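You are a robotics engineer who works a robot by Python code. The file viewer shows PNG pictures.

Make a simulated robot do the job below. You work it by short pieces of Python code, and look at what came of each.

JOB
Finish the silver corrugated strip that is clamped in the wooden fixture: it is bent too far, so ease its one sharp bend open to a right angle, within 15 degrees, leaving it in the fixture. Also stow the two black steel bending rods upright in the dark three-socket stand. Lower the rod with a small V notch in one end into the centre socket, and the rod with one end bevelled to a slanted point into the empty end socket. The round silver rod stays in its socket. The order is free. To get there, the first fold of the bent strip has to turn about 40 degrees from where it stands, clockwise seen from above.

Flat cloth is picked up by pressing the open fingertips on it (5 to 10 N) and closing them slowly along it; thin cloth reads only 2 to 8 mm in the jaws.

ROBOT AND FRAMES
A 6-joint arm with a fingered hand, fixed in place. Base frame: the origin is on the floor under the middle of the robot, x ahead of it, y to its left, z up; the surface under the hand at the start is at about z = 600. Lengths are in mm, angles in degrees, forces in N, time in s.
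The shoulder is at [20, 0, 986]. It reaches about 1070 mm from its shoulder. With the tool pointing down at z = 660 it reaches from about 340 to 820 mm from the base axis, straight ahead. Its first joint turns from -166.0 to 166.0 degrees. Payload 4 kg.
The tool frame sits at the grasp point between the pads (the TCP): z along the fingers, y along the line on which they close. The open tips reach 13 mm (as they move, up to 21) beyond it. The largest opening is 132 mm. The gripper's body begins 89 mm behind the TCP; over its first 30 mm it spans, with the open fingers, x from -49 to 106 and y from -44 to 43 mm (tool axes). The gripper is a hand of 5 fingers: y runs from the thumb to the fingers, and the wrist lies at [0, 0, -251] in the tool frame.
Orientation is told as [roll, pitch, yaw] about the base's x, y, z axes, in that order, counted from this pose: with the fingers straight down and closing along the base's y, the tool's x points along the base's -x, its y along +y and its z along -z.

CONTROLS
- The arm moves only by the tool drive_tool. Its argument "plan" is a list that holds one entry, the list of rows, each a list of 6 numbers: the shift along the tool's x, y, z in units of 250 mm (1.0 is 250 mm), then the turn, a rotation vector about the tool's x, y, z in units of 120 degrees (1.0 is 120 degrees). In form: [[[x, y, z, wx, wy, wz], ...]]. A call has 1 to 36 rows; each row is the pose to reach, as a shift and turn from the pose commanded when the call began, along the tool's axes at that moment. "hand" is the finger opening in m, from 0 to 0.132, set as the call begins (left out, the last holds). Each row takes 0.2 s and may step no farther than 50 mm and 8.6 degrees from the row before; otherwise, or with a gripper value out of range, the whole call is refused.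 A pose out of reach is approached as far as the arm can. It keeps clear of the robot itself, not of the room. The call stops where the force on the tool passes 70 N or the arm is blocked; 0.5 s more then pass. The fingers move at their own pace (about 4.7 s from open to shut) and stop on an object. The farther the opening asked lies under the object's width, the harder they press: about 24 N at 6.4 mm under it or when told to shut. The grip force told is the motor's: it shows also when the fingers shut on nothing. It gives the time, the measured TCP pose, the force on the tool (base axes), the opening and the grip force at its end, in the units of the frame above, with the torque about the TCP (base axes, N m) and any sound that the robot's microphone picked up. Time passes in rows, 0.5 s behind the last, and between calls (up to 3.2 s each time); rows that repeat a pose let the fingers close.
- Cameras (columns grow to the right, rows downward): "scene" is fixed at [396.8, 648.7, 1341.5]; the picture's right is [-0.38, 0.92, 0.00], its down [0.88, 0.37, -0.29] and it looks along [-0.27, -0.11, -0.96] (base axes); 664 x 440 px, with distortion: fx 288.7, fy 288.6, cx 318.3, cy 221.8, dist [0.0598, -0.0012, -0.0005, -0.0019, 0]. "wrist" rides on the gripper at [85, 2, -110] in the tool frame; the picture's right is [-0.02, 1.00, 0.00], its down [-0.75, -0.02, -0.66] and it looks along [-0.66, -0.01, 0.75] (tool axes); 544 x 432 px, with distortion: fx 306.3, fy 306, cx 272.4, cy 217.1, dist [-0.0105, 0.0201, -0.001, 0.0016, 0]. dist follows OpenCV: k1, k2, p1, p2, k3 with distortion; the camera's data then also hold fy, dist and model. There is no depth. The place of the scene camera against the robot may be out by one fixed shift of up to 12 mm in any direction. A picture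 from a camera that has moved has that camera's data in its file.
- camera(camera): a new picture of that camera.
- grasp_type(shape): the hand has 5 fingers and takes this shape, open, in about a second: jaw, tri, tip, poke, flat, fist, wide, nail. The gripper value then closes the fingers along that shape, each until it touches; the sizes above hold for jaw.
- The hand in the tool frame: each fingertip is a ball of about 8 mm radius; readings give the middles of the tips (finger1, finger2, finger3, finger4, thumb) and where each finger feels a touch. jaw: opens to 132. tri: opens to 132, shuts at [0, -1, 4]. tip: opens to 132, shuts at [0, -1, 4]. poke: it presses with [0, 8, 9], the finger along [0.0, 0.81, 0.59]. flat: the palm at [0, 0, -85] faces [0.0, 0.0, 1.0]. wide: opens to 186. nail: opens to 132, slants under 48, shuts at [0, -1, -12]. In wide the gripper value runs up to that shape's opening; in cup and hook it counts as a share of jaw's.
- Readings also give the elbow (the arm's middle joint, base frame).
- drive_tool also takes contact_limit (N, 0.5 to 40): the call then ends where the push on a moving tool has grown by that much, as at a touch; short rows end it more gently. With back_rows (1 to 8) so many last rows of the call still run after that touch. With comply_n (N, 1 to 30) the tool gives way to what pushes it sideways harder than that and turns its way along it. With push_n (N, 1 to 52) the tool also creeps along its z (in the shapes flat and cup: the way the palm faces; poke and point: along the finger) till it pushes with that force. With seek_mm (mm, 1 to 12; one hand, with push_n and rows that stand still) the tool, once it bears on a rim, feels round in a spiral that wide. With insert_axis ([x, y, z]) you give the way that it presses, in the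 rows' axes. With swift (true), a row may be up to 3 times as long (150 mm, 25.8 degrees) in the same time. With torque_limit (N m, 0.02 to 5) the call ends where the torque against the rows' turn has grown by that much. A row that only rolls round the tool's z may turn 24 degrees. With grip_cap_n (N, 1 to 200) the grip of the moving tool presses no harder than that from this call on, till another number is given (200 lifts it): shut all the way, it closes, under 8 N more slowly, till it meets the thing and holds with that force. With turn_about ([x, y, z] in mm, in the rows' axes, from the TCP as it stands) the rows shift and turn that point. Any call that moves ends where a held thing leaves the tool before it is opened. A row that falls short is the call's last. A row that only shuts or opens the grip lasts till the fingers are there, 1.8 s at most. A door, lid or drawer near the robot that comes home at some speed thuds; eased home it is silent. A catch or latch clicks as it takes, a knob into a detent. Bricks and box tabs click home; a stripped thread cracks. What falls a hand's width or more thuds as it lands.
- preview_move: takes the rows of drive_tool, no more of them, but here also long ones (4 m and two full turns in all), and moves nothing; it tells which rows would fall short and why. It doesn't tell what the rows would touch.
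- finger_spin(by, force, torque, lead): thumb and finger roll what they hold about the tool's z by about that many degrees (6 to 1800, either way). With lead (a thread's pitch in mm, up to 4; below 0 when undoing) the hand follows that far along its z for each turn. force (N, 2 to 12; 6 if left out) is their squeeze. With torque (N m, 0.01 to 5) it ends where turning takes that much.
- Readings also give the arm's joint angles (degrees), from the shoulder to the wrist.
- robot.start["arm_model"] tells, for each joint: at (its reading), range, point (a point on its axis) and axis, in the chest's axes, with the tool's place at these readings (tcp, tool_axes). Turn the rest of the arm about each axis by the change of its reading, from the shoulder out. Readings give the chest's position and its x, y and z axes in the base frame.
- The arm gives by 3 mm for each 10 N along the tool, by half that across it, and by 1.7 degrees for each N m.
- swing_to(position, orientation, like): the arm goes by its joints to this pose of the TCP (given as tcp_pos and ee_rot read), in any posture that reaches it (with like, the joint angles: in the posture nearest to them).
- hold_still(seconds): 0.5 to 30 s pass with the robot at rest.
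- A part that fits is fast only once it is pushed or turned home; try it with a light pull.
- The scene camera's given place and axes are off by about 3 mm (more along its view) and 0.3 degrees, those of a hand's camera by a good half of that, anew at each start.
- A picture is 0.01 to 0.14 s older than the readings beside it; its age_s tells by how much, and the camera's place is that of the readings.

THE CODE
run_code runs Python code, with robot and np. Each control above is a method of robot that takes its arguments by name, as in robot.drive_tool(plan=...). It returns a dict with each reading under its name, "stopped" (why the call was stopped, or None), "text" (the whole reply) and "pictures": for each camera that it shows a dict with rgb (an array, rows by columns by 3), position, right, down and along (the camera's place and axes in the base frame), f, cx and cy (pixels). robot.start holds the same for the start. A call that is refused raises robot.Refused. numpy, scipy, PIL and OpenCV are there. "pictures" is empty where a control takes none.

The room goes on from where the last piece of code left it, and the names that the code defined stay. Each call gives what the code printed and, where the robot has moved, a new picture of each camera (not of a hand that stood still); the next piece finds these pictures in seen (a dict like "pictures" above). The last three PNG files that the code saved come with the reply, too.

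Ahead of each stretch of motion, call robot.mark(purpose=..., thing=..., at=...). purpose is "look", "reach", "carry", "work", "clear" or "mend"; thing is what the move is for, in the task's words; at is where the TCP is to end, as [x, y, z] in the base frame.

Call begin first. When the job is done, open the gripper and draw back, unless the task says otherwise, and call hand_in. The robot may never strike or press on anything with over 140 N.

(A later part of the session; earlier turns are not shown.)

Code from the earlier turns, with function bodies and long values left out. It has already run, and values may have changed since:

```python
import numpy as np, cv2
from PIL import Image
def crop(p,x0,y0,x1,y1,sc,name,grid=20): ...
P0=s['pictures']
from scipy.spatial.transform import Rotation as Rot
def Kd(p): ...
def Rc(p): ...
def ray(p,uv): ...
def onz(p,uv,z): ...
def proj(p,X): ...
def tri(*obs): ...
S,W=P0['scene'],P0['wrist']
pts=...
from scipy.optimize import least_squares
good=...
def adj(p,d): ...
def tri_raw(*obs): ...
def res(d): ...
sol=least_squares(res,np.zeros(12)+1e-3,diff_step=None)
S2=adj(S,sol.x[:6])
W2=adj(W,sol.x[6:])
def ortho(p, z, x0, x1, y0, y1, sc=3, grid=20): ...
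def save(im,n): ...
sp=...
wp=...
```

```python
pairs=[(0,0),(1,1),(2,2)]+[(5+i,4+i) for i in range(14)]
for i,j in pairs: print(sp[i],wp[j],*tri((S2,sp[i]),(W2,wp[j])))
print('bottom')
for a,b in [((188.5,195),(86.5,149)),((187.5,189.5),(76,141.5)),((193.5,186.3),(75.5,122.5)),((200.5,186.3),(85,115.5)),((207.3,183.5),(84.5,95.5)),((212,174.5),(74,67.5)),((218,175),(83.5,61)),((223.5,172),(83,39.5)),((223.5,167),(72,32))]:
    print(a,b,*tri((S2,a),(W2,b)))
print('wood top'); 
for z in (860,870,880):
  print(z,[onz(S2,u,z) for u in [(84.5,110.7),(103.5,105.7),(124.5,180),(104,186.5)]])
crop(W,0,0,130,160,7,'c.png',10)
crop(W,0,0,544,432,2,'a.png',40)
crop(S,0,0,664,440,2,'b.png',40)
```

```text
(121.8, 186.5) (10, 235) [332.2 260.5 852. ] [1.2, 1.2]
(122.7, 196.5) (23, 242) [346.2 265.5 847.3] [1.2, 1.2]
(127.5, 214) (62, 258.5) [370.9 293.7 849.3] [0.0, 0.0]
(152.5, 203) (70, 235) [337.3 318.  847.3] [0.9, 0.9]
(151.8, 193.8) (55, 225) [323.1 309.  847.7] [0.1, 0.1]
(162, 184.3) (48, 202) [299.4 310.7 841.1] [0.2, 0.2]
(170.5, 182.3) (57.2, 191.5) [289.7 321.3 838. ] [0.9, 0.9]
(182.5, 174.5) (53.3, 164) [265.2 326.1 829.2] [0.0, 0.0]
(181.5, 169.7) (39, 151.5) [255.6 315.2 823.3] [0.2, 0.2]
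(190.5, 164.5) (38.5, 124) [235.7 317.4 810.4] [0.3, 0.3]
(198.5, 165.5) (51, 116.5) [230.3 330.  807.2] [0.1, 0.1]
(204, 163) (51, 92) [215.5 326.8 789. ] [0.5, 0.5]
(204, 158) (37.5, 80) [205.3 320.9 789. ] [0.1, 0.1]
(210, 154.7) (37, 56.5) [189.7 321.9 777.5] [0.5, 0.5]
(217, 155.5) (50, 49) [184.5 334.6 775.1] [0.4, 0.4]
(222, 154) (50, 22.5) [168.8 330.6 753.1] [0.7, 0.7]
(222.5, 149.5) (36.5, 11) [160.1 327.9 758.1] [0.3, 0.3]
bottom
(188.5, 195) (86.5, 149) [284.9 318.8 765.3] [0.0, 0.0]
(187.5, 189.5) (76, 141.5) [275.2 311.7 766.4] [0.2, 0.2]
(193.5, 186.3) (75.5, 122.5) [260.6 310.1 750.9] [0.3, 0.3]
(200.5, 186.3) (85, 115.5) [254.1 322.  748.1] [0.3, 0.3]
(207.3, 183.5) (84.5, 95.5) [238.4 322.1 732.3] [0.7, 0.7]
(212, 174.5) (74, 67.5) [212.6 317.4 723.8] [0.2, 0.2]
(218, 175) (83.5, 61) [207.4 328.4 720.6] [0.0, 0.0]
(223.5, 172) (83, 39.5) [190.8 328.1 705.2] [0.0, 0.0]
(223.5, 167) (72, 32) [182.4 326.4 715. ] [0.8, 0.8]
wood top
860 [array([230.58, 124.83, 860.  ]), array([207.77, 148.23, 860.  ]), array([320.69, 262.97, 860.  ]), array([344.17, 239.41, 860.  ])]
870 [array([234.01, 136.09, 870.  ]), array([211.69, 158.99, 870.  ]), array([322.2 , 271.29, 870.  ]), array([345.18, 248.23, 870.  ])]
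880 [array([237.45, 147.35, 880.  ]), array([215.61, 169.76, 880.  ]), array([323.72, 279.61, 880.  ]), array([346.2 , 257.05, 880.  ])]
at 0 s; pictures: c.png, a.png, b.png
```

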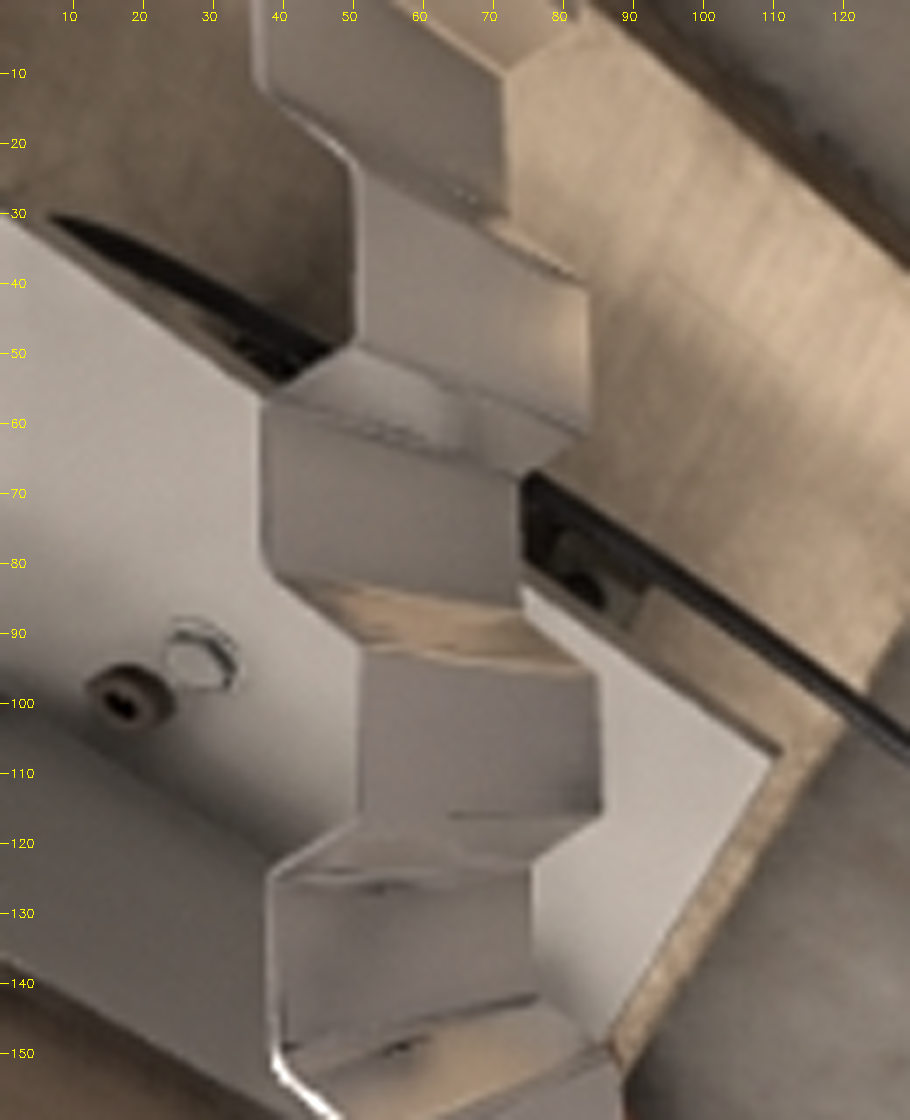

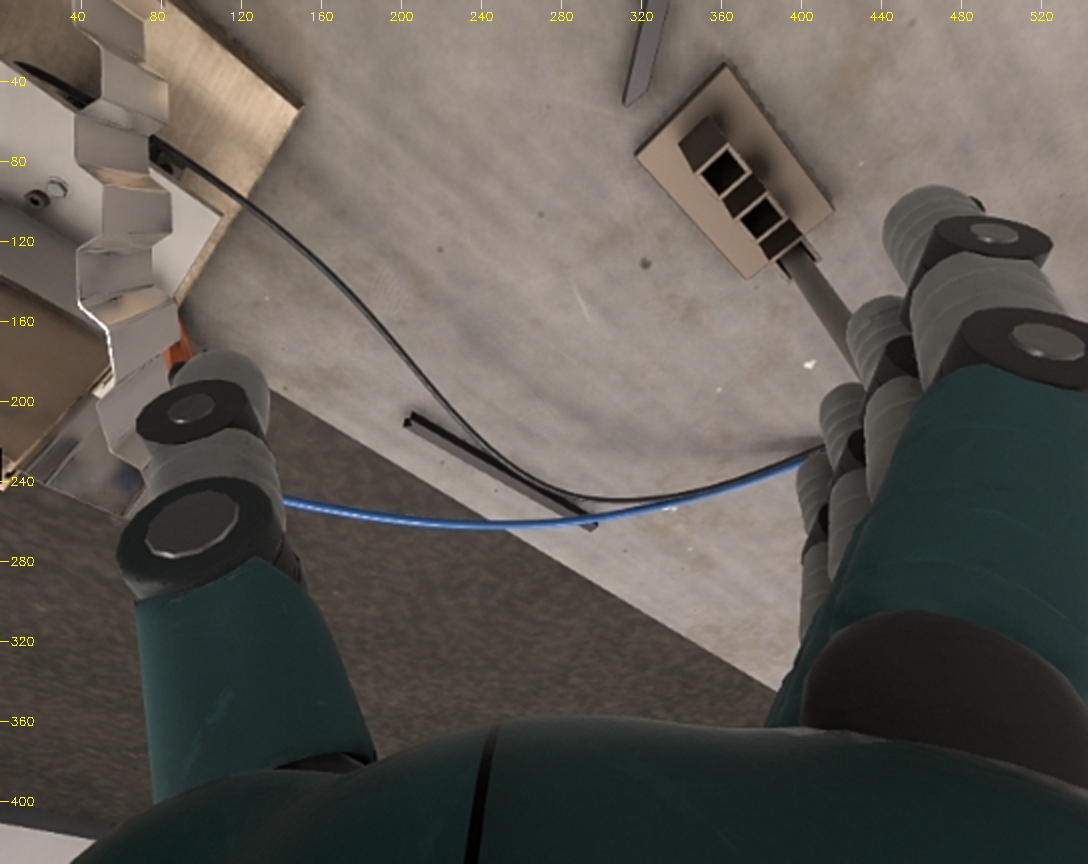

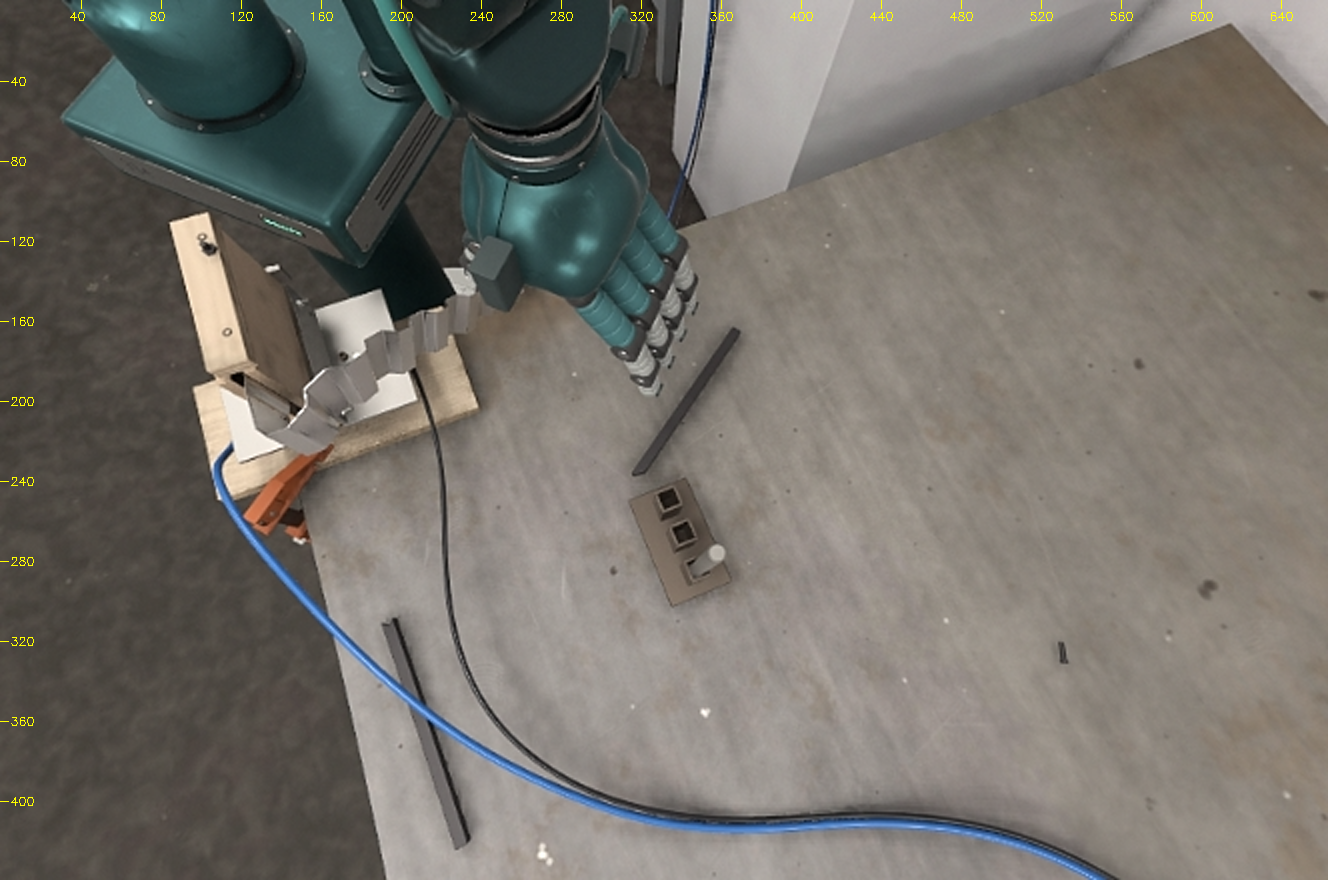

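```python
def bluemask(p):
    im=p['rgb'].astype(int); return (im[...,2]-im[...,0]>50)&(im[...,2]-im[...,1]>20)
mW=bluemask(W);mS=bluemask(S)
wb=[(x,np.where(mW[200:290,x])[0].mean()+200) for x in range(145,405,10) if mW[200:290,x].any()]
from scipy import ndimage as ndi
dS=ndi.gaussian_filter(mS.astype(float),1.5)
blue=[]
for u in wb:
    zs=np.arange(590,900,1.0);X=np.array([onz(W2,u,z) for z in zs]);uv=proj(S2,X)
    sc=ndi.map_coordinates(dS,[uv[:,1],uv[:,0]],order=1);i=sc.argmax();blue.append(X[i]);print(np.round(u,1),X[i],uv[i],round(sc[i],2))
blue=np.array(blue)
gS=ndi.gaussian_filter(S['rgb'].astype(float).mean(2),0.8);gW=ndi.gaussian_filter(W['rgb'].astype(float).mean(2),0.8)
print('black')
black=[]
for u in [(90,78),(110,92),(130,107),(150,124),(170,144),(190,167),(210,191),(230,213),(250,229),(270,241),(290,248),(310,249.5),(330,249),(350,246)]:
    ys=np.arange(int(u[1])-3,int(u[1])+4);y=ys[gW[ys,u[0]].argmin()] if u[0]<225 or u[0]>280 else u[1]
    zs=np.arange(595,760,1.0);X=np.array([onz(W2,(u[0],y),z) for z in zs]);uv=proj(S2,X)
    sc=ndi.map_coordinates(gS,[uv[:,1],uv[:,0]],order=1)+200*(uv[:,0]<208+np.maximum(0,uv[:,1]-320)*0.33);i=sc.argmin();black.append(X[i]);print(u[0],y,X[i],uv[i],round(sc[i]))
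black=np.array(black)
print('bevel rod',[onz(S2,u,612) for u in [(315.7,236.8),(322,236),(366,163),(370,165.5)]])
print('notch rod',[onz(S2,u,614.5) for u in [(190.5,311.5),(195.8,308.8),(227.3,424.3),(233,421.5)]])
print('silver',[onz(S2,(358,276),z) for z in (740,760,780,800)])
print('sock1 outer',[onz(W2,u,672) for u in [(347,86),(363.5,70.5),(375.7,85.7),(359.5,100.3)]])
print('sock1 inner',[onz(W2,u,672) for u in [(350,86),(363,74),(372.5,85.7),(359.3,97.3)]])
print('sock2 inner',[onz(W2,u,672) for u in [(369.3,109),(382.7,98.3),(391.3,108.3),(378,119)]])
```

```text
[145.  250.5] [483.42 315.31 735.  ] [140.7 286.4] 0.88
[155.  252.5] [488.5  330.14 735.  ] [145.9  291.79] 0.9
[165.  254.5] [494.75 344.63 734.  ] [150.92 297.76] 0.89
[175. 256.] [500.99 359.18 732.  ] [156.27 303.79] 0.89
[185.  257.5] [507.32 374.06 730.  ] [161.75 309.96] 0.89
[195.  258.5] [512.46 389.52 728.  ] [167.85 315.68] 0.89
[205.  260.5] [517.92 405.55 728.  ] [173.62 321.75] 0.89
[215. 261.] [524.21 421.12 724.  ] [179.95 328.09] 0.86
[225.  261.5] [529.38 437.39 721.  ] [186.66 334.03] 0.89
[235. 262.] [534.59 454.01 718.  ] [193.5  340.09] 0.88
[245.  262.5] [538.66 471.13 716.  ] [200.67 345.72] 0.85
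[255. 262.] [544.73 488.22 710.  ] [208.07 352.16] 0.9
[265. 262.] [549.82 505.92 706.  ] [215.57 358.33] 0.9
[275.  261.5] [553.52 524.04 702.  ] [223.59 363.85] 0.87
[285.  260.5] [558.13 542.57 696.  ] [231.82 369.75] 0.87
[295.  259.5] [561.53 561.47 691.  ] [240.32 375.15] 0.87
[305. 258.] [563.45 580.68 686.  ] [249.24 379.8 ] 0.88
[315. 256.] [566.15 600.46 679.  ] [258.37 384.74] 0.86
[325. 254.] [567.61 620.43 673.  ] [267.66 389.15] 0.86
[335.  251.5] [569.75 641.14 665.  ] [277.16 393.78] 0.85
[345.  249.5] [569.91 661.5  660.  ] [286.62 397.65] 0.86
[355.  246.5] [570.35 682.75 652.  ] [296.45 401.42] 0.84
[365.  243.5] [569.57 703.94 645.  ] [306.31 404.63] 0.83
[375.  240.5] [568.67 725.4  638.  ] [316.18 407.83] 0.84
[385.  236.5] [565.79 746.99 630.  ] [326.31 409.82] 0.86
[395. 233.] [562.24 768.05 624.  ] [336.19 411.65] 0.84
black
90 81 [238.74 304.63 682.  ] [208.17 189.57] 39
110 92 [254.03 320.77 676.  ] [211.99 198.44] 51
130 106 [274.04 337.71 671.  ] [214.99 208.98] 70
150 123 [296.08 359.07 675.  ] [217.98 219.89] 63
170 141 [324.11 378.99 673.  ] [220.08 233.91] 66
190 164 [353.73 404.41 687.  ] [221.78 248.4 ] 67
210 188 [393.2  428.05 692.  ] [221.94 268.49] 68
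230 213 [429.13 456.15 709.  ] [222.97 288.68] 66
250 229 [467.71 484.3  705.  ] [226.62 312.23] 68
270 241 [500.67 516.25 701.  ] [233.38 334.68] 81
290 248 [525.49 551.31 695.  ] [243.92 354.24] 72
310 250 [543.57 589.08 684.  ] [257.95 370.76] 71
330 249 [554.74 628.85 672.  ] [274.42 383.94] 69
350 245 [560.48 670.47 657.  ] [292.77 394.14] 65
bevel rod [array([230.79, 580.53, 612.  ]), array([222.6 , 594.58, 612.  ]), array([-16.14, 626.86, 612.  ]), array([-13.21, 639.64, 612.  ])]
notch rod [array([508.32, 382.19, 614.5 ]), array([498.62, 390.31, 614.5 ]), array([670.64, 568.13, 614.5 ]), array([662.08, 576.68, 614.5 ])]
silver [array([301.26, 704.01, 740.  ]), array([304.33, 702.33, 760.  ]), array([307.41, 700.64, 780.  ]), array([310.48, 698.95, 800.  ])]
sock1 outer [array([254.52, 618.97, 672.  ]), array([236.72, 636.42, 672.  ]), array([254.98, 654.88, 672.  ]), array([272.83, 637.66, 672.  ])]
sock1 inner [array([254.61, 622.73, 672.  ]), array([240.73, 636.52, 672.  ]), array([254.89, 650.87, 672.  ]), array([268.97, 636.76, 672.  ])]
sock2 inner [array([284.61, 652.5 , 672.  ]), array([270.94, 667.08, 672.  ]), array([284.33, 681.24, 672.  ]), array([298.62, 666.81, 672.  ])]
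at 0 s; pictures: none, as the robot has not moved
```

```python
AM=robot.start['arm_model'];CH=np.array(robot.start['chest position'])
R0=np.diag([-1.,1,-1])
def Rof(rpy): return Rot.from_euler('xyz',rpy,degrees=True).as_matrix()@R0
def rpyof(R): return Rot.from_matrix(R@R0.T).as_euler('xyz',degrees=True)
def fk(q,allpts=False):
    R=np.eye(3);t=np.zeros(3);P=[]
    for i in range(7):
        a=np.array(AM['axis'][i]);p=np.array(AM['point'][i]);P.append(R@p+t+CH)
        if np.linalg.norm(a)<.5: continue
        Ri=Rot.from_rotvec(a/np.linalg.norm(a)*np.radians(q[i]-AM['at'][i])).as_matrix()
        t=t+R@(p-Ri@p);R=R@Ri
    pos=R@np.array(AM['tcp'])+t+CH;Rt=R@np.array(AM['tool_axes']).T
    return (pos,Rt,np.array(P)) if allpts else (pos,Rt)
IDX=[0,1,3,4,5,6];RG=np.array(AM['range'])[IDX]
def ik(pos,R,q0):
    def f(x):
        q=np.zeros(7);q[IDX]=x;p,Rt=fk(q)
        return np.r_[p-pos,np.degrees(Rot.from_matrix(Rt@R.T).as_rotvec())*4]
    s=least_squares(f,np.clip(np.array(q0,float)[IDX],RG[:,0]+.1,RG[:,1]-.1),bounds=(RG[:,0],RG[:,1]))
    q=np.zeros(7);q[IDX]=s.x;return q,round(float(np.linalg.norm(s.fun)),2)
def Rzx(z,x):
    z=np.array(z,float);z/=np.linalg.norm(z);x=np.array(x,float);x-=z*(x@z);x/=np.linalg.norm(x);return np.c_[x,np.cross(z,x),z]
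def dirv(a): return np.array([np.cos(np.radians(a)),np.sin(np.radians(a)),0])
q0=np.array(robot.start['joint angles'])
print(fk(q0))
Rn=Rzx([0,0,-1],dirv(48.8));Nn=np.array([503.5,386.2,0]);dn=dirv(48.8)
g=Nn+dn*182
for z in (770,616): print('notch',g,ik(g+[0,0,z],Rn,[-40,40,0,60,0,60,80]))
Rh=Rzx(dirv(45),[0,0,1])
for c in ([284.4,666.8],[254.6,636.7]):
  for z in (880,790):
    q,e=ik(np.r_[c,z],Rh,[-80,60,0,100,30,-70,90]);print('ins',q,e,fk(q,True)[2][[3,4,5]].round(0).tolist())
Rb=Rzx([0,0,-1],dirv(169.5));print('bev',ik(np.array([70,618,616.]),Rb,q0))
for yaw in (-8,-48,172,132): print('strip',yaw,ik(np.array([340,315,830.]),Rof([0,0,yaw]),[-40,0,0,120,0,50,0 if yaw<90 else 150]))
```

```text
(array([206.7 , 526.18, 960.72]), array([[-1.,  0., -0.],
       [ 0.,  1.,  0.],
       [ 0.,  0., -1.]]))
notch [623.38 523.14   0.  ] (array([-40.91,  72.2 ,   0.  ,  34.75,  -0.01,  73.05,  82.12]), 0.0)
notch [623.38 523.14   0.  ] (array([-40.91,  86.08,   0.  ,  28.14,  -0.01,  65.78,  82.12]), 0.0)
ins [-89.6   62.8    0.   111.65  84.   -45.05 171.85] 1.3 [[23.0, 423.0, 1158.0], [23.0, 489.0, 890.0], [107.0, 490.0, 881.0]]
ins [-89.72  72.83   0.   104.35  83.91 -44.03 172.  ] 14.93 [[22.0, 446.0, 1082.0], [22.0, 500.0, 811.0], [106.0, 500.0, 802.0]]
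ins [-93.4   60.04   0.   117.42  83.62 -40.21 172.  ] 18.18 [[-5.0, 413.0, 1179.0], [-8.0, 466.0, 907.0], [75.0, 471.0, 898.0]]
ins [-93.54  70.33   0.   110.02  83.32 -38.85 172.  ] 33.74 [[-8.0, 441.0, 1101.0], [-10.0, 479.0, 828.0], [73.0, 485.0, 818.0]]
bev (array([-85.35,  61.76,   0.  ,  90.8 ,  -0.  ,  27.43,   5.85]), 0.0)
strip -8 (array([-44.53,  26.74,   0.  , 124.23,  -0.  ,  29.03, -37.47]), 0.0)
strip -48 (array([-44.53,  26.74,   0.  , 124.23,  -0.  ,  29.03,   2.53]), 0.0)
strip 172 (array([-44.53,  26.74,   0.  , 124.23,  -0.  ,  29.02, 142.53]), 0.0)
strip 132 (array([-40.99,  26.64,   0.  , 124.71,  -2.13,  28.33, 172.  ]), 36.79)
at 0 s; pictures: none, as the robot has not moved
```

```python
for c in ([284.4,666.8],[254.6,636.7]):
  for az in (50,55,60,64,68,72):
    for z in (900,860,790,750):
        q,e=ik(np.r_[c,z],Rzx(dirv(az),[0,0,1]),[-80,60,0,100,20,-70,100]);print(c,az,z,q,e)
```

```text
[284.4, 666.8] 50 900 [-87.65  60.05   0.   115.09  83.66 -52.07 172.  ] 0.26
[284.4, 666.8] 50 860 [-87.64  64.1    0.   112.64  83.31 -51.76 172.  ] 8.29
[284.4, 666.8] 50 790 [-87.66  71.82   0.   107.02  83.07 -51.25 172.  ] 19.07
[284.4, 666.8] 50 750 [-87.69  76.64   0.   102.94  83.16 -50.96 172.  ] 23.12
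[284.4, 666.8] 55 900 [-85.42  59.43   0.   116.95  83.   -59.3  172.  ] 2.22
[284.4, 666.8] 55 860 [-85.34  63.44   0.   114.62  82.65 -59.22 172.  ] 10.38
[284.4, 666.8] 55 790 [-85.25  71.07   0.   109.24  82.38 -59.07 172.  ] 21.49
[284.4, 666.8] 55 750 [-85.24  75.82   0.   105.32  82.43 -58.95 172.  ] 25.78
[284.4, 666.8] 60 900 [-82.97  59.11   0.   118.31  82.52 -66.83 172.  ] 2.7
[284.4, 666.8] 60 860 [-82.81  63.11   0.   116.05  82.2  -67.01 172.  ] 10.9
[284.4, 666.8] 60 790 [-64.15  69.18   0.   113.49 -57.29 -94.94  32.81] 0.0
[284.4, 666.8] 60 750 [-64.79  73.36   0.   110.49 -51.25 -96.15  38.92] 0.0
[284.4, 666.8] 64 900 [-80.91  59.08   0.   119.    82.27 -72.97 172.  ] 2.02
[284.4, 666.8] 64 860 [-62.    60.1    0.   118.6  -57.03 -87.63  32.99] 0.0
[284.4, 666.8] 64 790 [-64.87  66.12   0.   115.16 -34.28 -91.55  55.73] 0.0
[284.4, 666.8] 64 750 [-65.63  70.75   0.   112.14 -29.36 -93.33  60.69] 0.0
[284.4, 666.8] 68 900 [-65.78  50.39   0.   121.56 -15.46 -81.66  74.7 ] 0.0
[284.4, 666.8] 68 860 [-67.54  55.24   0.   120.06  -5.52 -85.28  84.51] 0.0
[284.4, 666.8] 68 790 [-68.01  64.27   0.   115.95  -2.93 -90.23  87.07] 0.0
[284.4, 666.8] 68 750 [-68.09  69.4    0.   112.86  -2.46 -92.26  87.55] 0.0
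[284.4, 666.8] 72 900 [-76.74  59.59   0.   119.31  82.07 -85.12 172.  ] 2.03
[284.4, 666.8] 72 860 [-74.36  59.09   0.   118.95  50.4  -86.94 140.36] 0.0
[284.4, 666.8] 72 790 [-71.43  65.62   0.   115.39  29.24 -91.16 119.24] 0.0
[284.4, 666.8] 72 750 [-70.73  70.38   0.   112.35  24.89 -93.01 114.87] 0.0
[254.6, 636.7] 50 900 [-91.29  56.87   0.   121.27  82.9  -47.72 172.  ] 17.45
[254.6, 636.7] 50 860 [-91.28  61.03   0.   118.83  82.48 -47.34 172.  ] 26.17
[254.6, 636.7] 50 790 [-91.32  69.     0.   113.21  82.24 -46.6  172.  ] 38.23
[254.6, 636.7] 50 750 [-91.41  73.98   0.   109.09  82.43 -46.11 172.  ] 43.04
[254.6, 636.7] 55 900 [-88.84  56.07   0.   123.45  82.17 -55.48 172.  ] 19.66
[254.6, 636.7] 55 860 [-88.75  60.18   0.   121.17  81.73 -55.38 172.  ] 28.54
[254.6, 636.7] 55 790 [ -68.65   69.39    0.    118.87  -59.38 -105.92   31.62] 0.0
[254.6, 636.7] 55 750 [ -68.98   74.07    0.    115.53  -56.17 -106.91   35.01] 0.0
[254.6, 636.7] 60 900 [-65.19  55.72   0.   126.62 -65.81 -95.7   24.3 ] 0.0
[254.6, 636.7] 60 860 [-66.23  59.35   0.   125.02 -55.13 -97.6   35.12] 0.0
[254.6, 636.7] 60 790 [ -67.6    67.14    0.    120.72  -44.3  -100.92   46.22] 0.0
[254.6, 636.7] 60 750 [ -68.08   71.96    0.    117.46  -40.95 -102.39   49.72] 0.0
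[254.6, 636.7] 64 900 [-64.57  52.91   0.   127.58 -49.33 -90.76  40.67] 0.0
[254.6, 636.7] 64 860 [-66.21  56.85   0.   125.99 -37.88 -93.6   52.18] 0.0
[254.6, 636.7] 64 790 [-67.78  65.31   0.   121.73 -28.34 -97.99  61.9 ] 0.0
[254.6, 636.7] 64 750 [-68.25  70.37   0.   118.52 -25.68 -99.85  64.66] 0.0
[254.6, 636.7] 68 900 [-67.22  49.48   0.   128.16 -18.43 -87.53  71.59] 0.0
[254.6, 636.7] 68 860 [-68.28  54.72   0.   126.53 -12.81 -91.28  77.2 ] 0.0
[254.6, 636.7] 68 790 [-69.01  64.11   0.   122.25  -9.04 -96.45  81.02] 0.0
[254.6, 636.7] 68 750 [-69.19  69.4    0.   119.05  -8.09 -98.54  82.  ] 0.0
[254.6, 636.7] 72 900 [-72.88  49.83   0.   128.12  23.25 -87.77 113.23] 0.0
[254.6, 636.7] 72 860 [-71.59  54.9    0.   126.49  16.3  -91.45 106.3 ] 0.0
[254.6, 636.7] 72 790 [-70.69  64.2    0.   122.21  11.56 -96.55 101.49] 0.0
[254.6, 636.7] 72 750 [-70.45  69.47   0.   119.02  10.35 -98.63 100.24] 0.0
at 0 s; pictures: none, as the robot has not moved
```

```python
for c in ([284.4,666.8],[254.6,636.7]):
  for az in (45,48,51,54,57):
    for z in (900,860,820,780):
        q,e=ik(np.r_[c,z],Rzx(dirv(az),[0,0,1]),[-65,65,0,115,-60,-100,30]);print(c,az,z,q,e)
```

```text
[284.4, 666.8] 45 900 [ -69.03   63.01    0.    114.64  -84.   -112.2     4.6 ] 22.17
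[284.4, 666.8] 45 860 [ -69.34   67.16    0.    112.05  -84.   -113.02    5.18] 15.61
[284.4, 666.8] 45 820 [ -69.61   71.5     0.    108.95  -84.   -113.73    5.66] 10.36
[284.4, 666.8] 45 780 [ -69.82   76.02    0.    105.33  -84.   -114.29    6.02] 6.54
[284.4, 666.8] 48 900 [ -67.83   62.41    0.    115.74  -84.   -108.43    5.07] 18.18
[284.4, 666.8] 48 860 [ -68.16   66.55    0.    113.17  -84.   -109.28    5.56] 11.33
[284.4, 666.8] 48 820 [ -68.46   70.89    0.    110.09  -84.   -110.03    5.97] 5.81
[284.4, 666.8] 48 780 [ -68.69   75.43    0.    106.48  -84.   -110.65    6.29] 1.72
[284.4, 666.8] 51 900 [ -66.55   61.84    0.    116.7   -84.   -104.54    5.42] 14.44
[284.4, 666.8] 51 860 [ -66.91   65.98    0.    114.16  -84.   -105.4     5.82] 7.31
[284.4, 666.8] 51 820 [ -67.22   70.32    0.    111.1   -84.   -106.19    6.16] 1.52
[284.4, 666.8] 51 780 [ -67.38   74.64    0.    108.02  -81.04 -106.59    9.35] 0.0
[284.4, 666.8] 54 900 [ -65.21   61.32    0.    117.52  -84.   -100.52    5.68] 10.99
[284.4, 666.8] 54 860 [ -65.57   65.45    0.    115.01  -84.   -101.37    5.98] 3.61
[284.4, 666.8] 54 820 [ -65.84   69.5     0.    112.42  -80.89 -102.      9.32] 0.0
[284.4, 666.8] 54 780 [ -66.05   73.52    0.    109.73  -75.13 -102.48   15.22] 0.0
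[284.4, 666.8] 57 900 [-63.81  60.85   0.   118.19 -84.   -96.37   5.85] 7.89
[284.4, 666.8] 57 860 [-64.16  64.96   0.   115.73 -84.   -97.19   6.04] 0.29
[284.4, 666.8] 57 820 [-64.51  68.25   0.   113.87 -74.27 -97.8   15.87] 0.0
[284.4, 666.8] 57 780 [-64.94  72.07   0.   111.32 -67.02 -98.63  23.22] 0.0
[254.6, 636.7] 45 900 [ -71.44   60.28    0.    121.2   -84.   -115.      6.06] 8.59
[254.6, 636.7] 45 860 [ -71.42   64.4     0.    119.06  -83.07 -115.      7.74] 6.91
[254.6, 636.7] 45 820 [ -71.37   68.71    0.    116.82  -78.98 -115.     12.31] 8.1
[254.6, 636.7] 45 780 [ -71.32   73.18    0.    113.95  -75.9  -115.     15.77] 9.39
[254.6, 636.7] 48 900 [ -70.78   59.87    0.    121.93  -84.   -112.63    6.23] 3.21
[254.6, 636.7] 48 860 [ -71.05   64.09    0.    119.84  -80.84 -113.37    9.96] 0.0
[254.6, 636.7] 48 820 [ -71.22   68.47    0.    117.5   -76.38 -113.94   14.85] 0.0
[254.6, 636.7] 48 780 [ -71.38   73.04    0.    114.49  -73.13 -114.5    18.43] 0.0
[254.6, 636.7] 51 900 [ -69.4    59.18    0.    123.11  -83.16 -108.54    7.22] 0.0
[254.6, 636.7] 51 860 [ -69.63   63.21    0.    121.45  -76.45 -109.19   14.32] 0.0
[254.6, 636.7] 51 820 [ -69.9    67.53    0.    119.13  -71.3  -110.     19.81] 0.0
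[254.6, 636.7] 51 780 [ -70.15   72.07    0.    116.17  -67.58 -110.79   23.82] 0.0
[254.6, 636.7] 54 900 [ -67.87   58.28    0.    124.49  -78.9  -104.15   11.44] 0.0
[254.6, 636.7] 54 860 [ -68.27   62.17    0.    122.85  -71.03 -105.11   19.6 ] 0.0
[254.6, 636.7] 54 820 [ -68.69   66.42    0.    120.56  -65.13 -106.24   25.77] 0.0
[254.6, 636.7] 54 780 [ -69.06   70.95    0.    117.65  -60.94 -107.3    30.2 ] 0.0
[254.6, 636.7] 57 900 [-66.42  57.18   0.   125.66 -73.4  -99.84  16.84] 0.0
[254.6, 636.7] 57 860 [ -67.07   60.9     0.    124.04  -64.16 -101.21   26.28] 0.0
[254.6, 636.7] 57 820 [ -67.7    65.13    0.    121.78  -57.53 -102.72   33.13] 0.0
[254.6, 636.7] 57 780 [ -68.21   69.69    0.    118.91  -52.95 -104.11   37.9 ] 0.0
at 0 s; pictures: none, as the robot has not moved
```

```python
LAST=robot.start
def cur(): return np.array(LAST['tcp_pos'],float),Rof(LAST['ee_rot'])
def rows_of(poses):
    p0,Ra=cur()
    return [[float(v) for v in np.r_[Ra.T@(p-p0)/250,np.degrees(Rot.from_matrix(Ra.T@R).as_rotvec())/120]] for p,R in poses]
def prof(n,a=0.3):
    t=np.linspace(0,1,2001);v=np.minimum(1,np.minimum(t,1-t)/a);v=np.sin(v*np.pi/2)**1.0;s=np.cumsum(v);s/=s[-1]
    return np.interp(np.arange(1,n+1)/n,t,s)
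def slerp(Ra,Rb,s): return Ra@Rot.from_rotvec(Rot.from_matrix(Ra.T@Rb).as_rotvec()*s).as_matrix()
def line(p1,R1,n):
    p0,Ra=cur();p1=np.array(p1,float)
    return [(p0+(p1-p0)*s,slerp(Ra,R1,s)) for s in prof(n)]
def steps(poses):
    L=[cur()]+poses
    return max(np.linalg.norm(b[0]-a[0]) for a,b in zip(L,L[1:])),max(np.degrees(Rot.from_matrix(a[1].T@b[1]).magnitude()) for a,b in zip(L,L[1:]))
def drive(poses,**kw):
    global LAST
    r=robot.drive_tool(plan=[rows_of(poses)],**kw);LAST=r;print(r['text']);return r
g=Nn+dn*182
tgt=g+[0,0,760]
ps=line(tgt,Rn,22);print(steps(ps));print(robot.preview_move(plan=[rows_of(ps)])['text'])
robot.mark(purpose='reach',thing='rod with a small V notch',at=[float(g[0]),float(g[1]),617.0])
r=drive(ps,hand=0.028)
```

```text
(np.float64(26.871082896138308), np.float64(7.626411135884829))
every row is in reach
fingertips at the last pose, as now bent (base frame): [[702.0, 501.0, 754.0], [687.0, 484.0, 754.0], [671.0, 466.0, 754.0], [656.0, 448.0, 754.0], [566.0, 574.0, 756.0]]
time_s: 5.0
tcp_pos: [622.4, 521.5, 759.2]
ee_rot: [0.2, 0.3, -131.2]
force: [0.5, 0.5, 0.6]
ft_torque: [-0.03, 0.0, 0.0]
opening: 28.1
gripper_force: 0.1
shape: jaw
fingertips: [[34.9, 21.3, 4.9], [12.1, 22.1, 5.6], [-11.3, 22.9, 4.7], [-35.2, 22.0, 4.4], [0.2, -24.5, 2.7]]
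joint angles: [-41.0, 72.2, 0.0, 36.4, 0.2, 71.2, 82.1]
elbow: [356.5, 290.8, 1087.4]
joints allow a turn about the tool's z of: [90.0, -250.0]
chest position: [-0.3, -0.1, 986.3]
chest axes: [[1.0, 0.0, 0.0], [0.0, 1.0, 0.0], [0.0, 0.0, 1.0]]
at 5 s; pictures: scene, wrist
```

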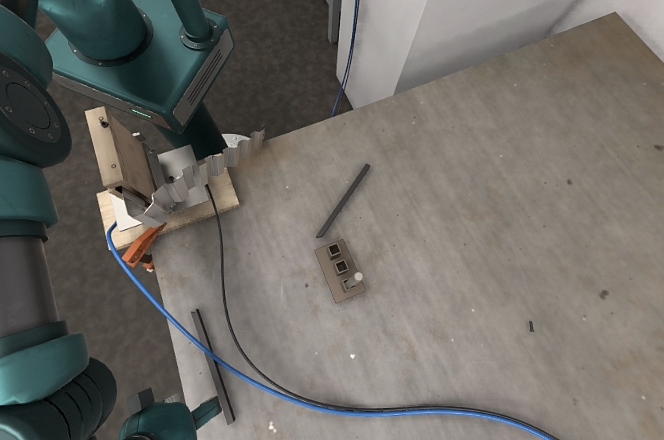

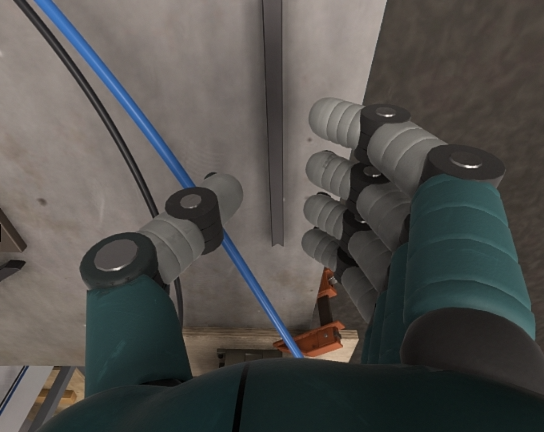

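```python
W1=seen['wrist'];S1=seen['scene'];L1=LAST
print({a:b for a,b in W1.items() if a!='rgb'})
crop(W1,240,0,340,260,4,'a.png',20)
crop(S1,200,110,290,190,10,'b.png',10)
crop(W1,0,150,400,380,3,'c.png',20)
gg=W1['rgb'].astype(float).mean(2)
for y in (10,60,120,180,235): print(y,gg[y-2:y+3,256:290].mean(0).round().astype(int))
```

```text
{'position': array([680.2, 584.9, 867.7]), 'right': array([ 0.74, -0.67,  0.  ]), 'down': array([-0.51, -0.56,  0.66]), 'along': array([-0.44, -0.49, -0.75]), 'f': 306.3, 'cx': 272.4, 'cy': 217.1, 'fy': 306.0, 'dist': array([-0.01,  0.02, -0.  ,  0.  ,  0.  ]), 'model': 'radial', 'age_s': 0.044}
10 [ 99  96  89  83  77  79  47  52  85  83  82  81  81  80  80  80  81  81  81  81  82  83  84  84  82  59  94 114 114 114 115 116 121 125]
60 [ 89  87  84  81  78  77  75  71  51  47  58  58  57  58  58  58  58  58  58  58  58  59  60  61  62  52  80 102 101 100 100 102 105 108]
120 [83 81 80 79 77 75 70 67 67 66 62 35 53 54 54 55 55 55 56 57 57 57 57 57 58 54 52 83 83 82 83 82 86 90]
180 [104  99  96  93  91  87  85  82  78  73  69  70  69  43  68  69  69  69  70  70  71  71  71  71  72  73  53  82  88  88  90  91  97 100]
235 [103 103 102 101  99  96  93  93  91  89  85  82  79  75  75  63  60  77  77  77  77  77  77  77  77  78  72  69  96  96  97  98 103 106]
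at 5 s; pictures: a.png, b.png, c.png
```

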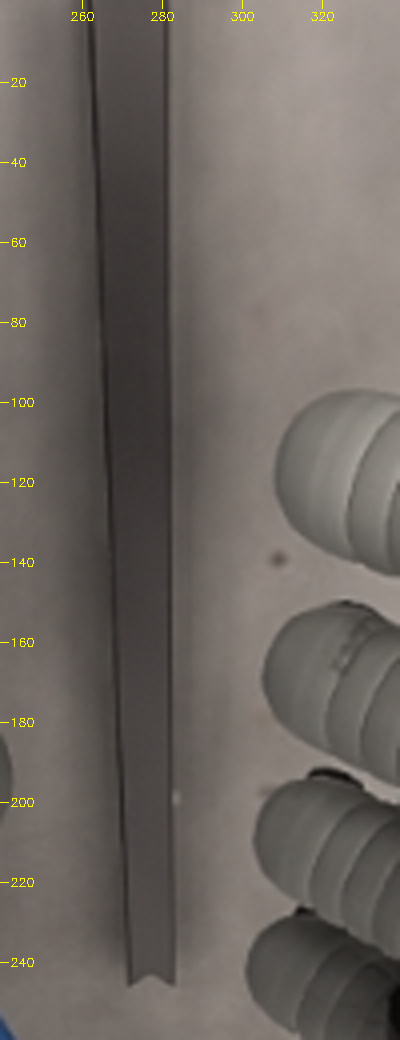

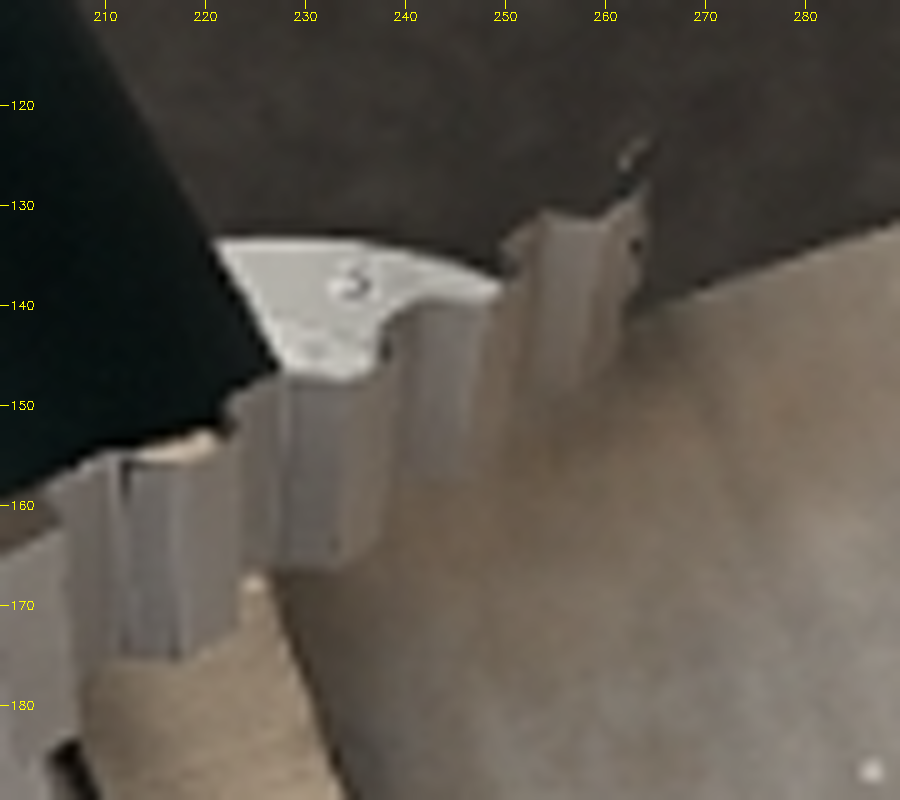

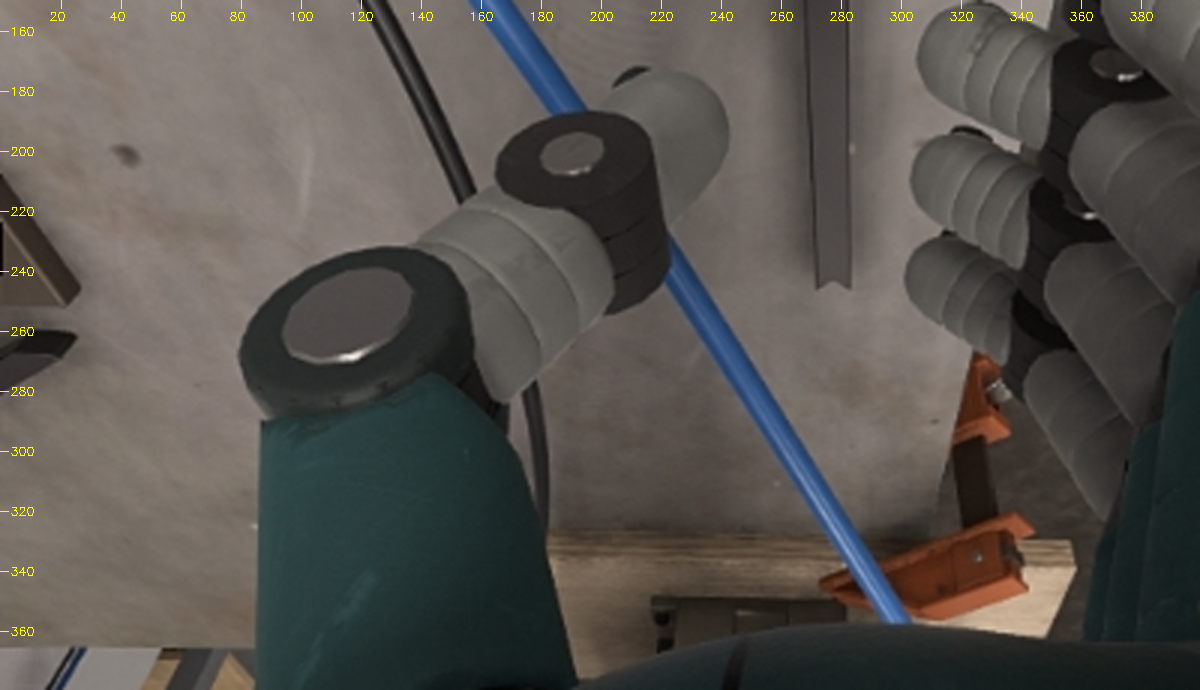

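```python
VIEW={'S':S,'W':W,'W1':W1}
OBS={k:{'S':pts[k][0],'W':pts[k][1]} for k in good if k not in('bevel sh',)}
OBS['spot1']['W1']=(41.5,201.3);OBS['spot2']['W1']=(309,139.3);OBS['spot3']['W1']=(306.3,197.7)
OBS['plate c1']['W1']=(21.5,251.5);OBS['bevel tip']['W1']=(20,268.5);OBS['notch a']['W1']=(283.2,246)
OBS['whitespot2']['W1']=(258,311)
def adjw(p,d):
    q=dict(p);C=Rc(p).T;q['position']=np.array(p['position'])+C@d[:3];R=Rot.from_rotvec(C@np.radians(d[3:6]))
    for k in('right','down','along'): q[k]=R.apply(p[k])
    return q
def cams(d): return {k:(adj(v,d[:6]) if k[0]=='S' else adjw(v,d[6:12])) for k,v in VIEW.items()}
def res(d):
    C=cams(d);r=[]
    for k,o in OBS.items():
        X=tri_raw(*[(C[c],u) for c,u in o.items()])
        for c,u in o.items(): r+=list((proj(C[c],X)[0]-u)/0.5)
        if k in good[:6]: r.append((X[2]-600-d[12])/1)
    return np.r_[r,d[:3]/7,d[3:6]/0.25,d[6:9]/1.5,d[9:12]/0.15,d[12]/5]
sol=least_squares(res,np.zeros(13)+1e-3,loss='soft_l1');D=sol.x;print(D,sol.cost)
C=cams(D)
for k,o in OBS.items(): print(k,*tri(*[(C[c],u) for c,u in o.items()]))
cs=lambda p:adj(p,D[:6]);cw=lambda p:adjw(p,D[6:12])
for z in (613,616):
  for y,a,b in[(10,262.0,281.7),(60,263.8,281.9),(120,266.6,282.4),(180,268.6,282.6),(235,271,283.3),(246,271.3,283.4)]:
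    A=onz(C['W1'],(a,y),z);B=onz(C['W1'],(b,y),z);print(z,(A+B)/2,np.linalg.norm(A-B))
m1=bluemask(W1);nn=dirv(138.8)
for y in range(5,190,15):
    u=(np.where(m1[y,:260])[0].mean(),y)
    zs=np.arange(640,780,.5);X=np.array([onz(C['W1'],u,z) for z in zs]);uv=proj(C['S'],X)
    sc=ndi.map_coordinates(dS,[uv[:,1],uv[:,0]],order=1);i=sc.argmax();print(X[i],'s,n',(X[i]-Nn)@dn,(X[i]-Nn)@nn,m1[y,:260].sum())
```

```text
[ -6.63   4.02 -14.04   0.01   0.07   0.21  -1.66   1.07   0.54  -0.02  -0.03   0.17   1.09] 12.553146330032954
spot1 [348.7 603.4 600.7] [0.3, 0.1, 0.4]
spot2 [612.6 461.7 600.9] [0.4, 0.2, 0.2]
spot3 [567.9 408.8 601.5] [0.2, 0.2, 0.4]
white [452.5 763.9 599.9] [0.5, 0.5]
whitespot [274.6 753.9 601.4] [0.1, 0.1]
whitespot2 [372.4 285.1 602.1] [0.4, 0.5, 0.2]
plate c1 [262.4 587.6 611.4] [0.4, 0.3, 0.5]
plate c2 [207.9 642.3 612.2] [0.4, 0.4]
plate c3 [304.9 740.3 610.3] [0.1, 0.1]
plate c4 [359.1 685.3 611.9] [0.1, 0.1]
sock1 [254.  634.8 673.7] [0.2, 0.2]
sock2 [283.6 664.4 674.5] [0.0, 0.0]
bevel tip [230.3 578.5 613.7] [0.5, 0.9, 1.2]
notch a [507.4 381.  614.7] [0.6, 0.8, 1.2]
notch end [668.4 566.6 615.3] [0.1, 0.1]
board corner [227.5 359.9 618. ] [0.3, 0.3]
white plate [264.  325.5 699.3] [0.8, 0.8]
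screw [250.3 225.5 706. ] [0.2, 0.2]
613 [657.07 561.95 613.  ] 13.68012902690885
613 [636.18 538.08 613.  ] 13.813991337088984
613 [605.08 502.   613.  ] 13.670404735753143
613 [563.92 455.17 613.  ] 13.980497018795527
613 [513.62 397.01 613.  ] 14.31333430636815
613 [501.39 383.08 613.  ] 14.563425305998933
616 [657.31 562.22 616.  ] 13.519183481860177
616 [636.67 538.63 616.  ] 13.651470913438416
616 [605.94 502.98 616.  ] 13.509573596156002
616 [565.27 456.69 616.  ] 13.816017670076192
616 [515.55 399.23 616.  ] 14.144939155498362
616 [503.47 385.46 616.  ] 14.392087855961611
[568.57 653.   658.5 ] s,n 243.6001189220746 126.78065126831966 18
[568.65 644.4  662.5 ] s,n 237.18291216644002 121.05125933823412 17
[568.08 635.75 665.  ] s,n 230.30737695577744 115.78299688233459 17
[567.23 626.95 667.5 ] s,n 223.12040583003287 110.62763464567334 16
[566.57 617.71 670.5 ] s,n 215.732628252466 105.0341065925514 15
[565.84 608.14 673.5 ] s,n 208.04924847824114 99.28553320683841 16
[565.16 598.58 677.5 ] s,n 200.40972981630844 93.49974195438374 15
[564.03 588.59 680.5 ] s,n 192.1513166172168 87.77290162884746 15
[562.56 578.46 683.5 ] s,n 183.55896926721533 82.20242174398267 14
[561.05 568.21 687.  ] s,n 174.85542079616218 76.58315762160153 14
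[558.85 557.76 690.  ] s,n 165.54178866302536 71.3578456203988 13
[557.07 546.76 693.5 ] s,n 156.09194064179826 65.45002107173033 13
[554.89 535.57 697.  ] s,n 146.23370059170998 59.72034520994506 12
at 5 s; pictures: none, as the robot has not moved
```

```python
def intool(p,L):
    pos=np.array(L['tcp_pos']);R=Rof(L['ee_rot']);q=dict(p);q['position']=R.T@(p['position']-pos)
    for k in('right','down','along'): q[k]=R.T@p[k]
    return q
T1=intool(cs(S1),L1);T0=intool(cs(S),robot.start)
for X in [(-35,22,5),(-35,55,-40),(0,-24,3),(0,-49,-45),(-63,0,-125),(-51,-46,-100),(-51,0,-100)]: print(X,proj(T1,X),proj(T0,X))
crop(S1,100,360,250,440,7,'a.png',10)
crop(S,220,30,360,200,6,'b.png',10)
```

```text
(-35, 22, 5) [[172.81 398.91]] [[290.28 177.6 ]]
(-35, 55, -40) [[136.48 419.69]] [[311.19 171.31]]
(0, -24, 3) [[205.51 406.12]] [[270.98 145.05]]
(0, -49, -45) [[209.74 407.2 ]] [[247.36 117.74]]
(-63, 0, -125) [[135.31 397.04]] [[244.31 134.32]]
(-51, -46, -100) [[182.01 382.88]] [[215.78 123.59]]
(-51, 0, -100) [[148.59 400.76]] [[255.44 139.03]]
at 5 s; pictures: a.png, b.png
```

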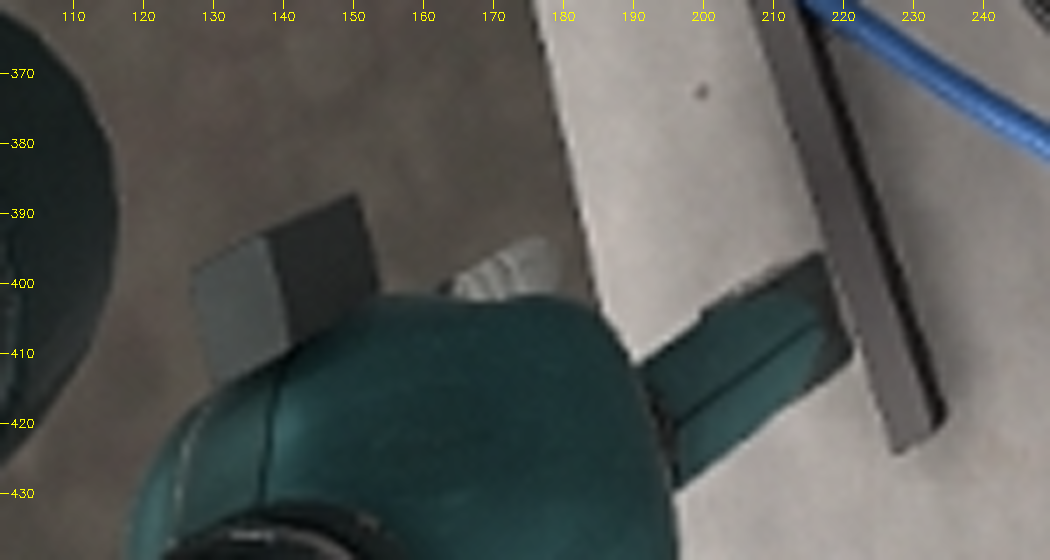

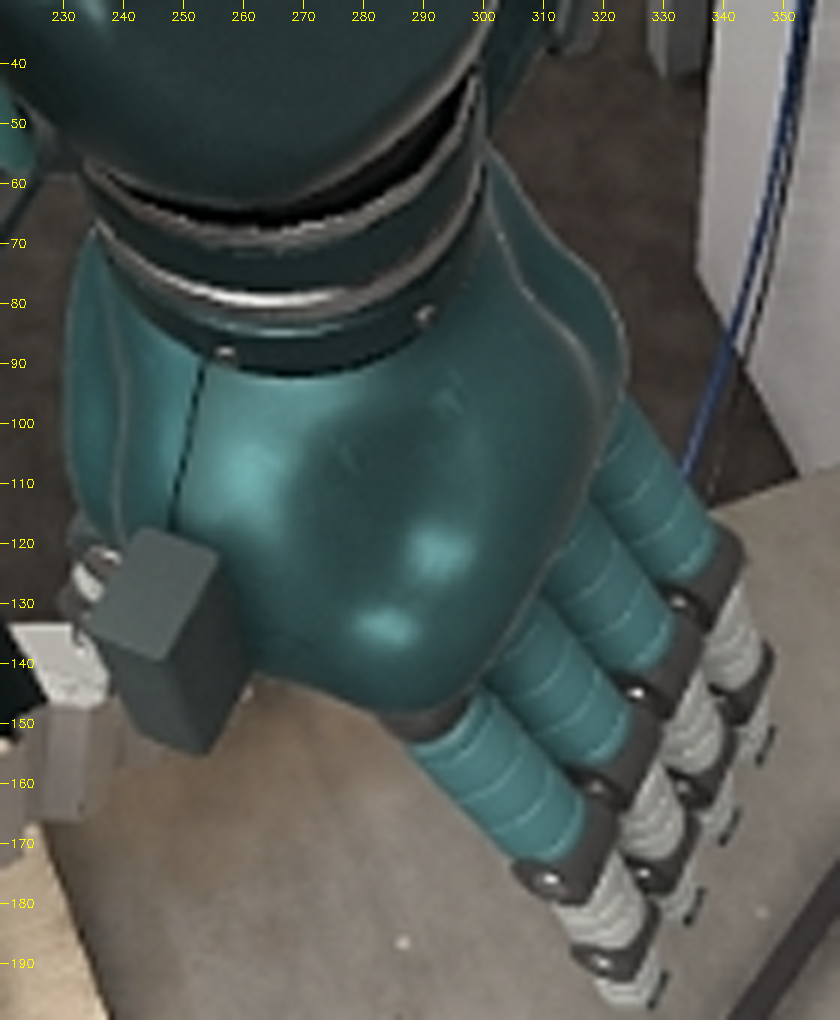

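```python
Nn=np.array([502.4,384.3,0]);dn=dirv(48.95);Rn=Rzx([0,0,-1],dn)
g=Nn+dn*189+Rn[:,1]*1.0
robot.mark(purpose='reach',thing='rod with a small V notch',at=[float(g[0]),float(g[1]),614.0])
p0,Ra=cur();sv=prof(8)
ps=[(np.r_[(p0+(g-p0)*min(1,s*3))[:2],p0[2]+(621-p0[2])*s],slerp(Ra,Rn,min(1,s*3))) for s in sv]
r=drive(ps)
if not r['stopped']:
    Wq=robot.camera(camera='wrist')['pictures']['wrist'];crop(Wq,0,0,544,432,2,'a.png',40)
```

```text
time_s: 7.0
tcp_pos: [627.3, 529.3, 620.6]
ee_rot: [0.0, -0.3, -131.3]
force: [0.3, 0.1, -0.2]
ft_torque: [0.02, -0.02, 0.01]
opening: 28.1
gripper_force: 0.2
shape: jaw
fingertips: [[34.9, 21.3, 4.9], [12.1, 22.1, 5.6], [-11.3, 22.9, 4.7], [-35.2, 22.0, 4.4], [0.2, -24.5, 2.7]]
joint angles: [-41.0, 88.9, 0.0, 20.6, -0.3, 70.7, 82.5]
elbow: [364.2, 300.0, 953.0]
joints allow a turn about the tool's z of: [90.0, -250.0]
chest position: [-0.3, -0.1, 986.3]
chest axes: [[1.0, 0.0, 0.0], [0.0, 1.0, 0.0], [0.0, 0.0, 1.0]]
at 7 s; pictures: scene, wrist, a.png
```

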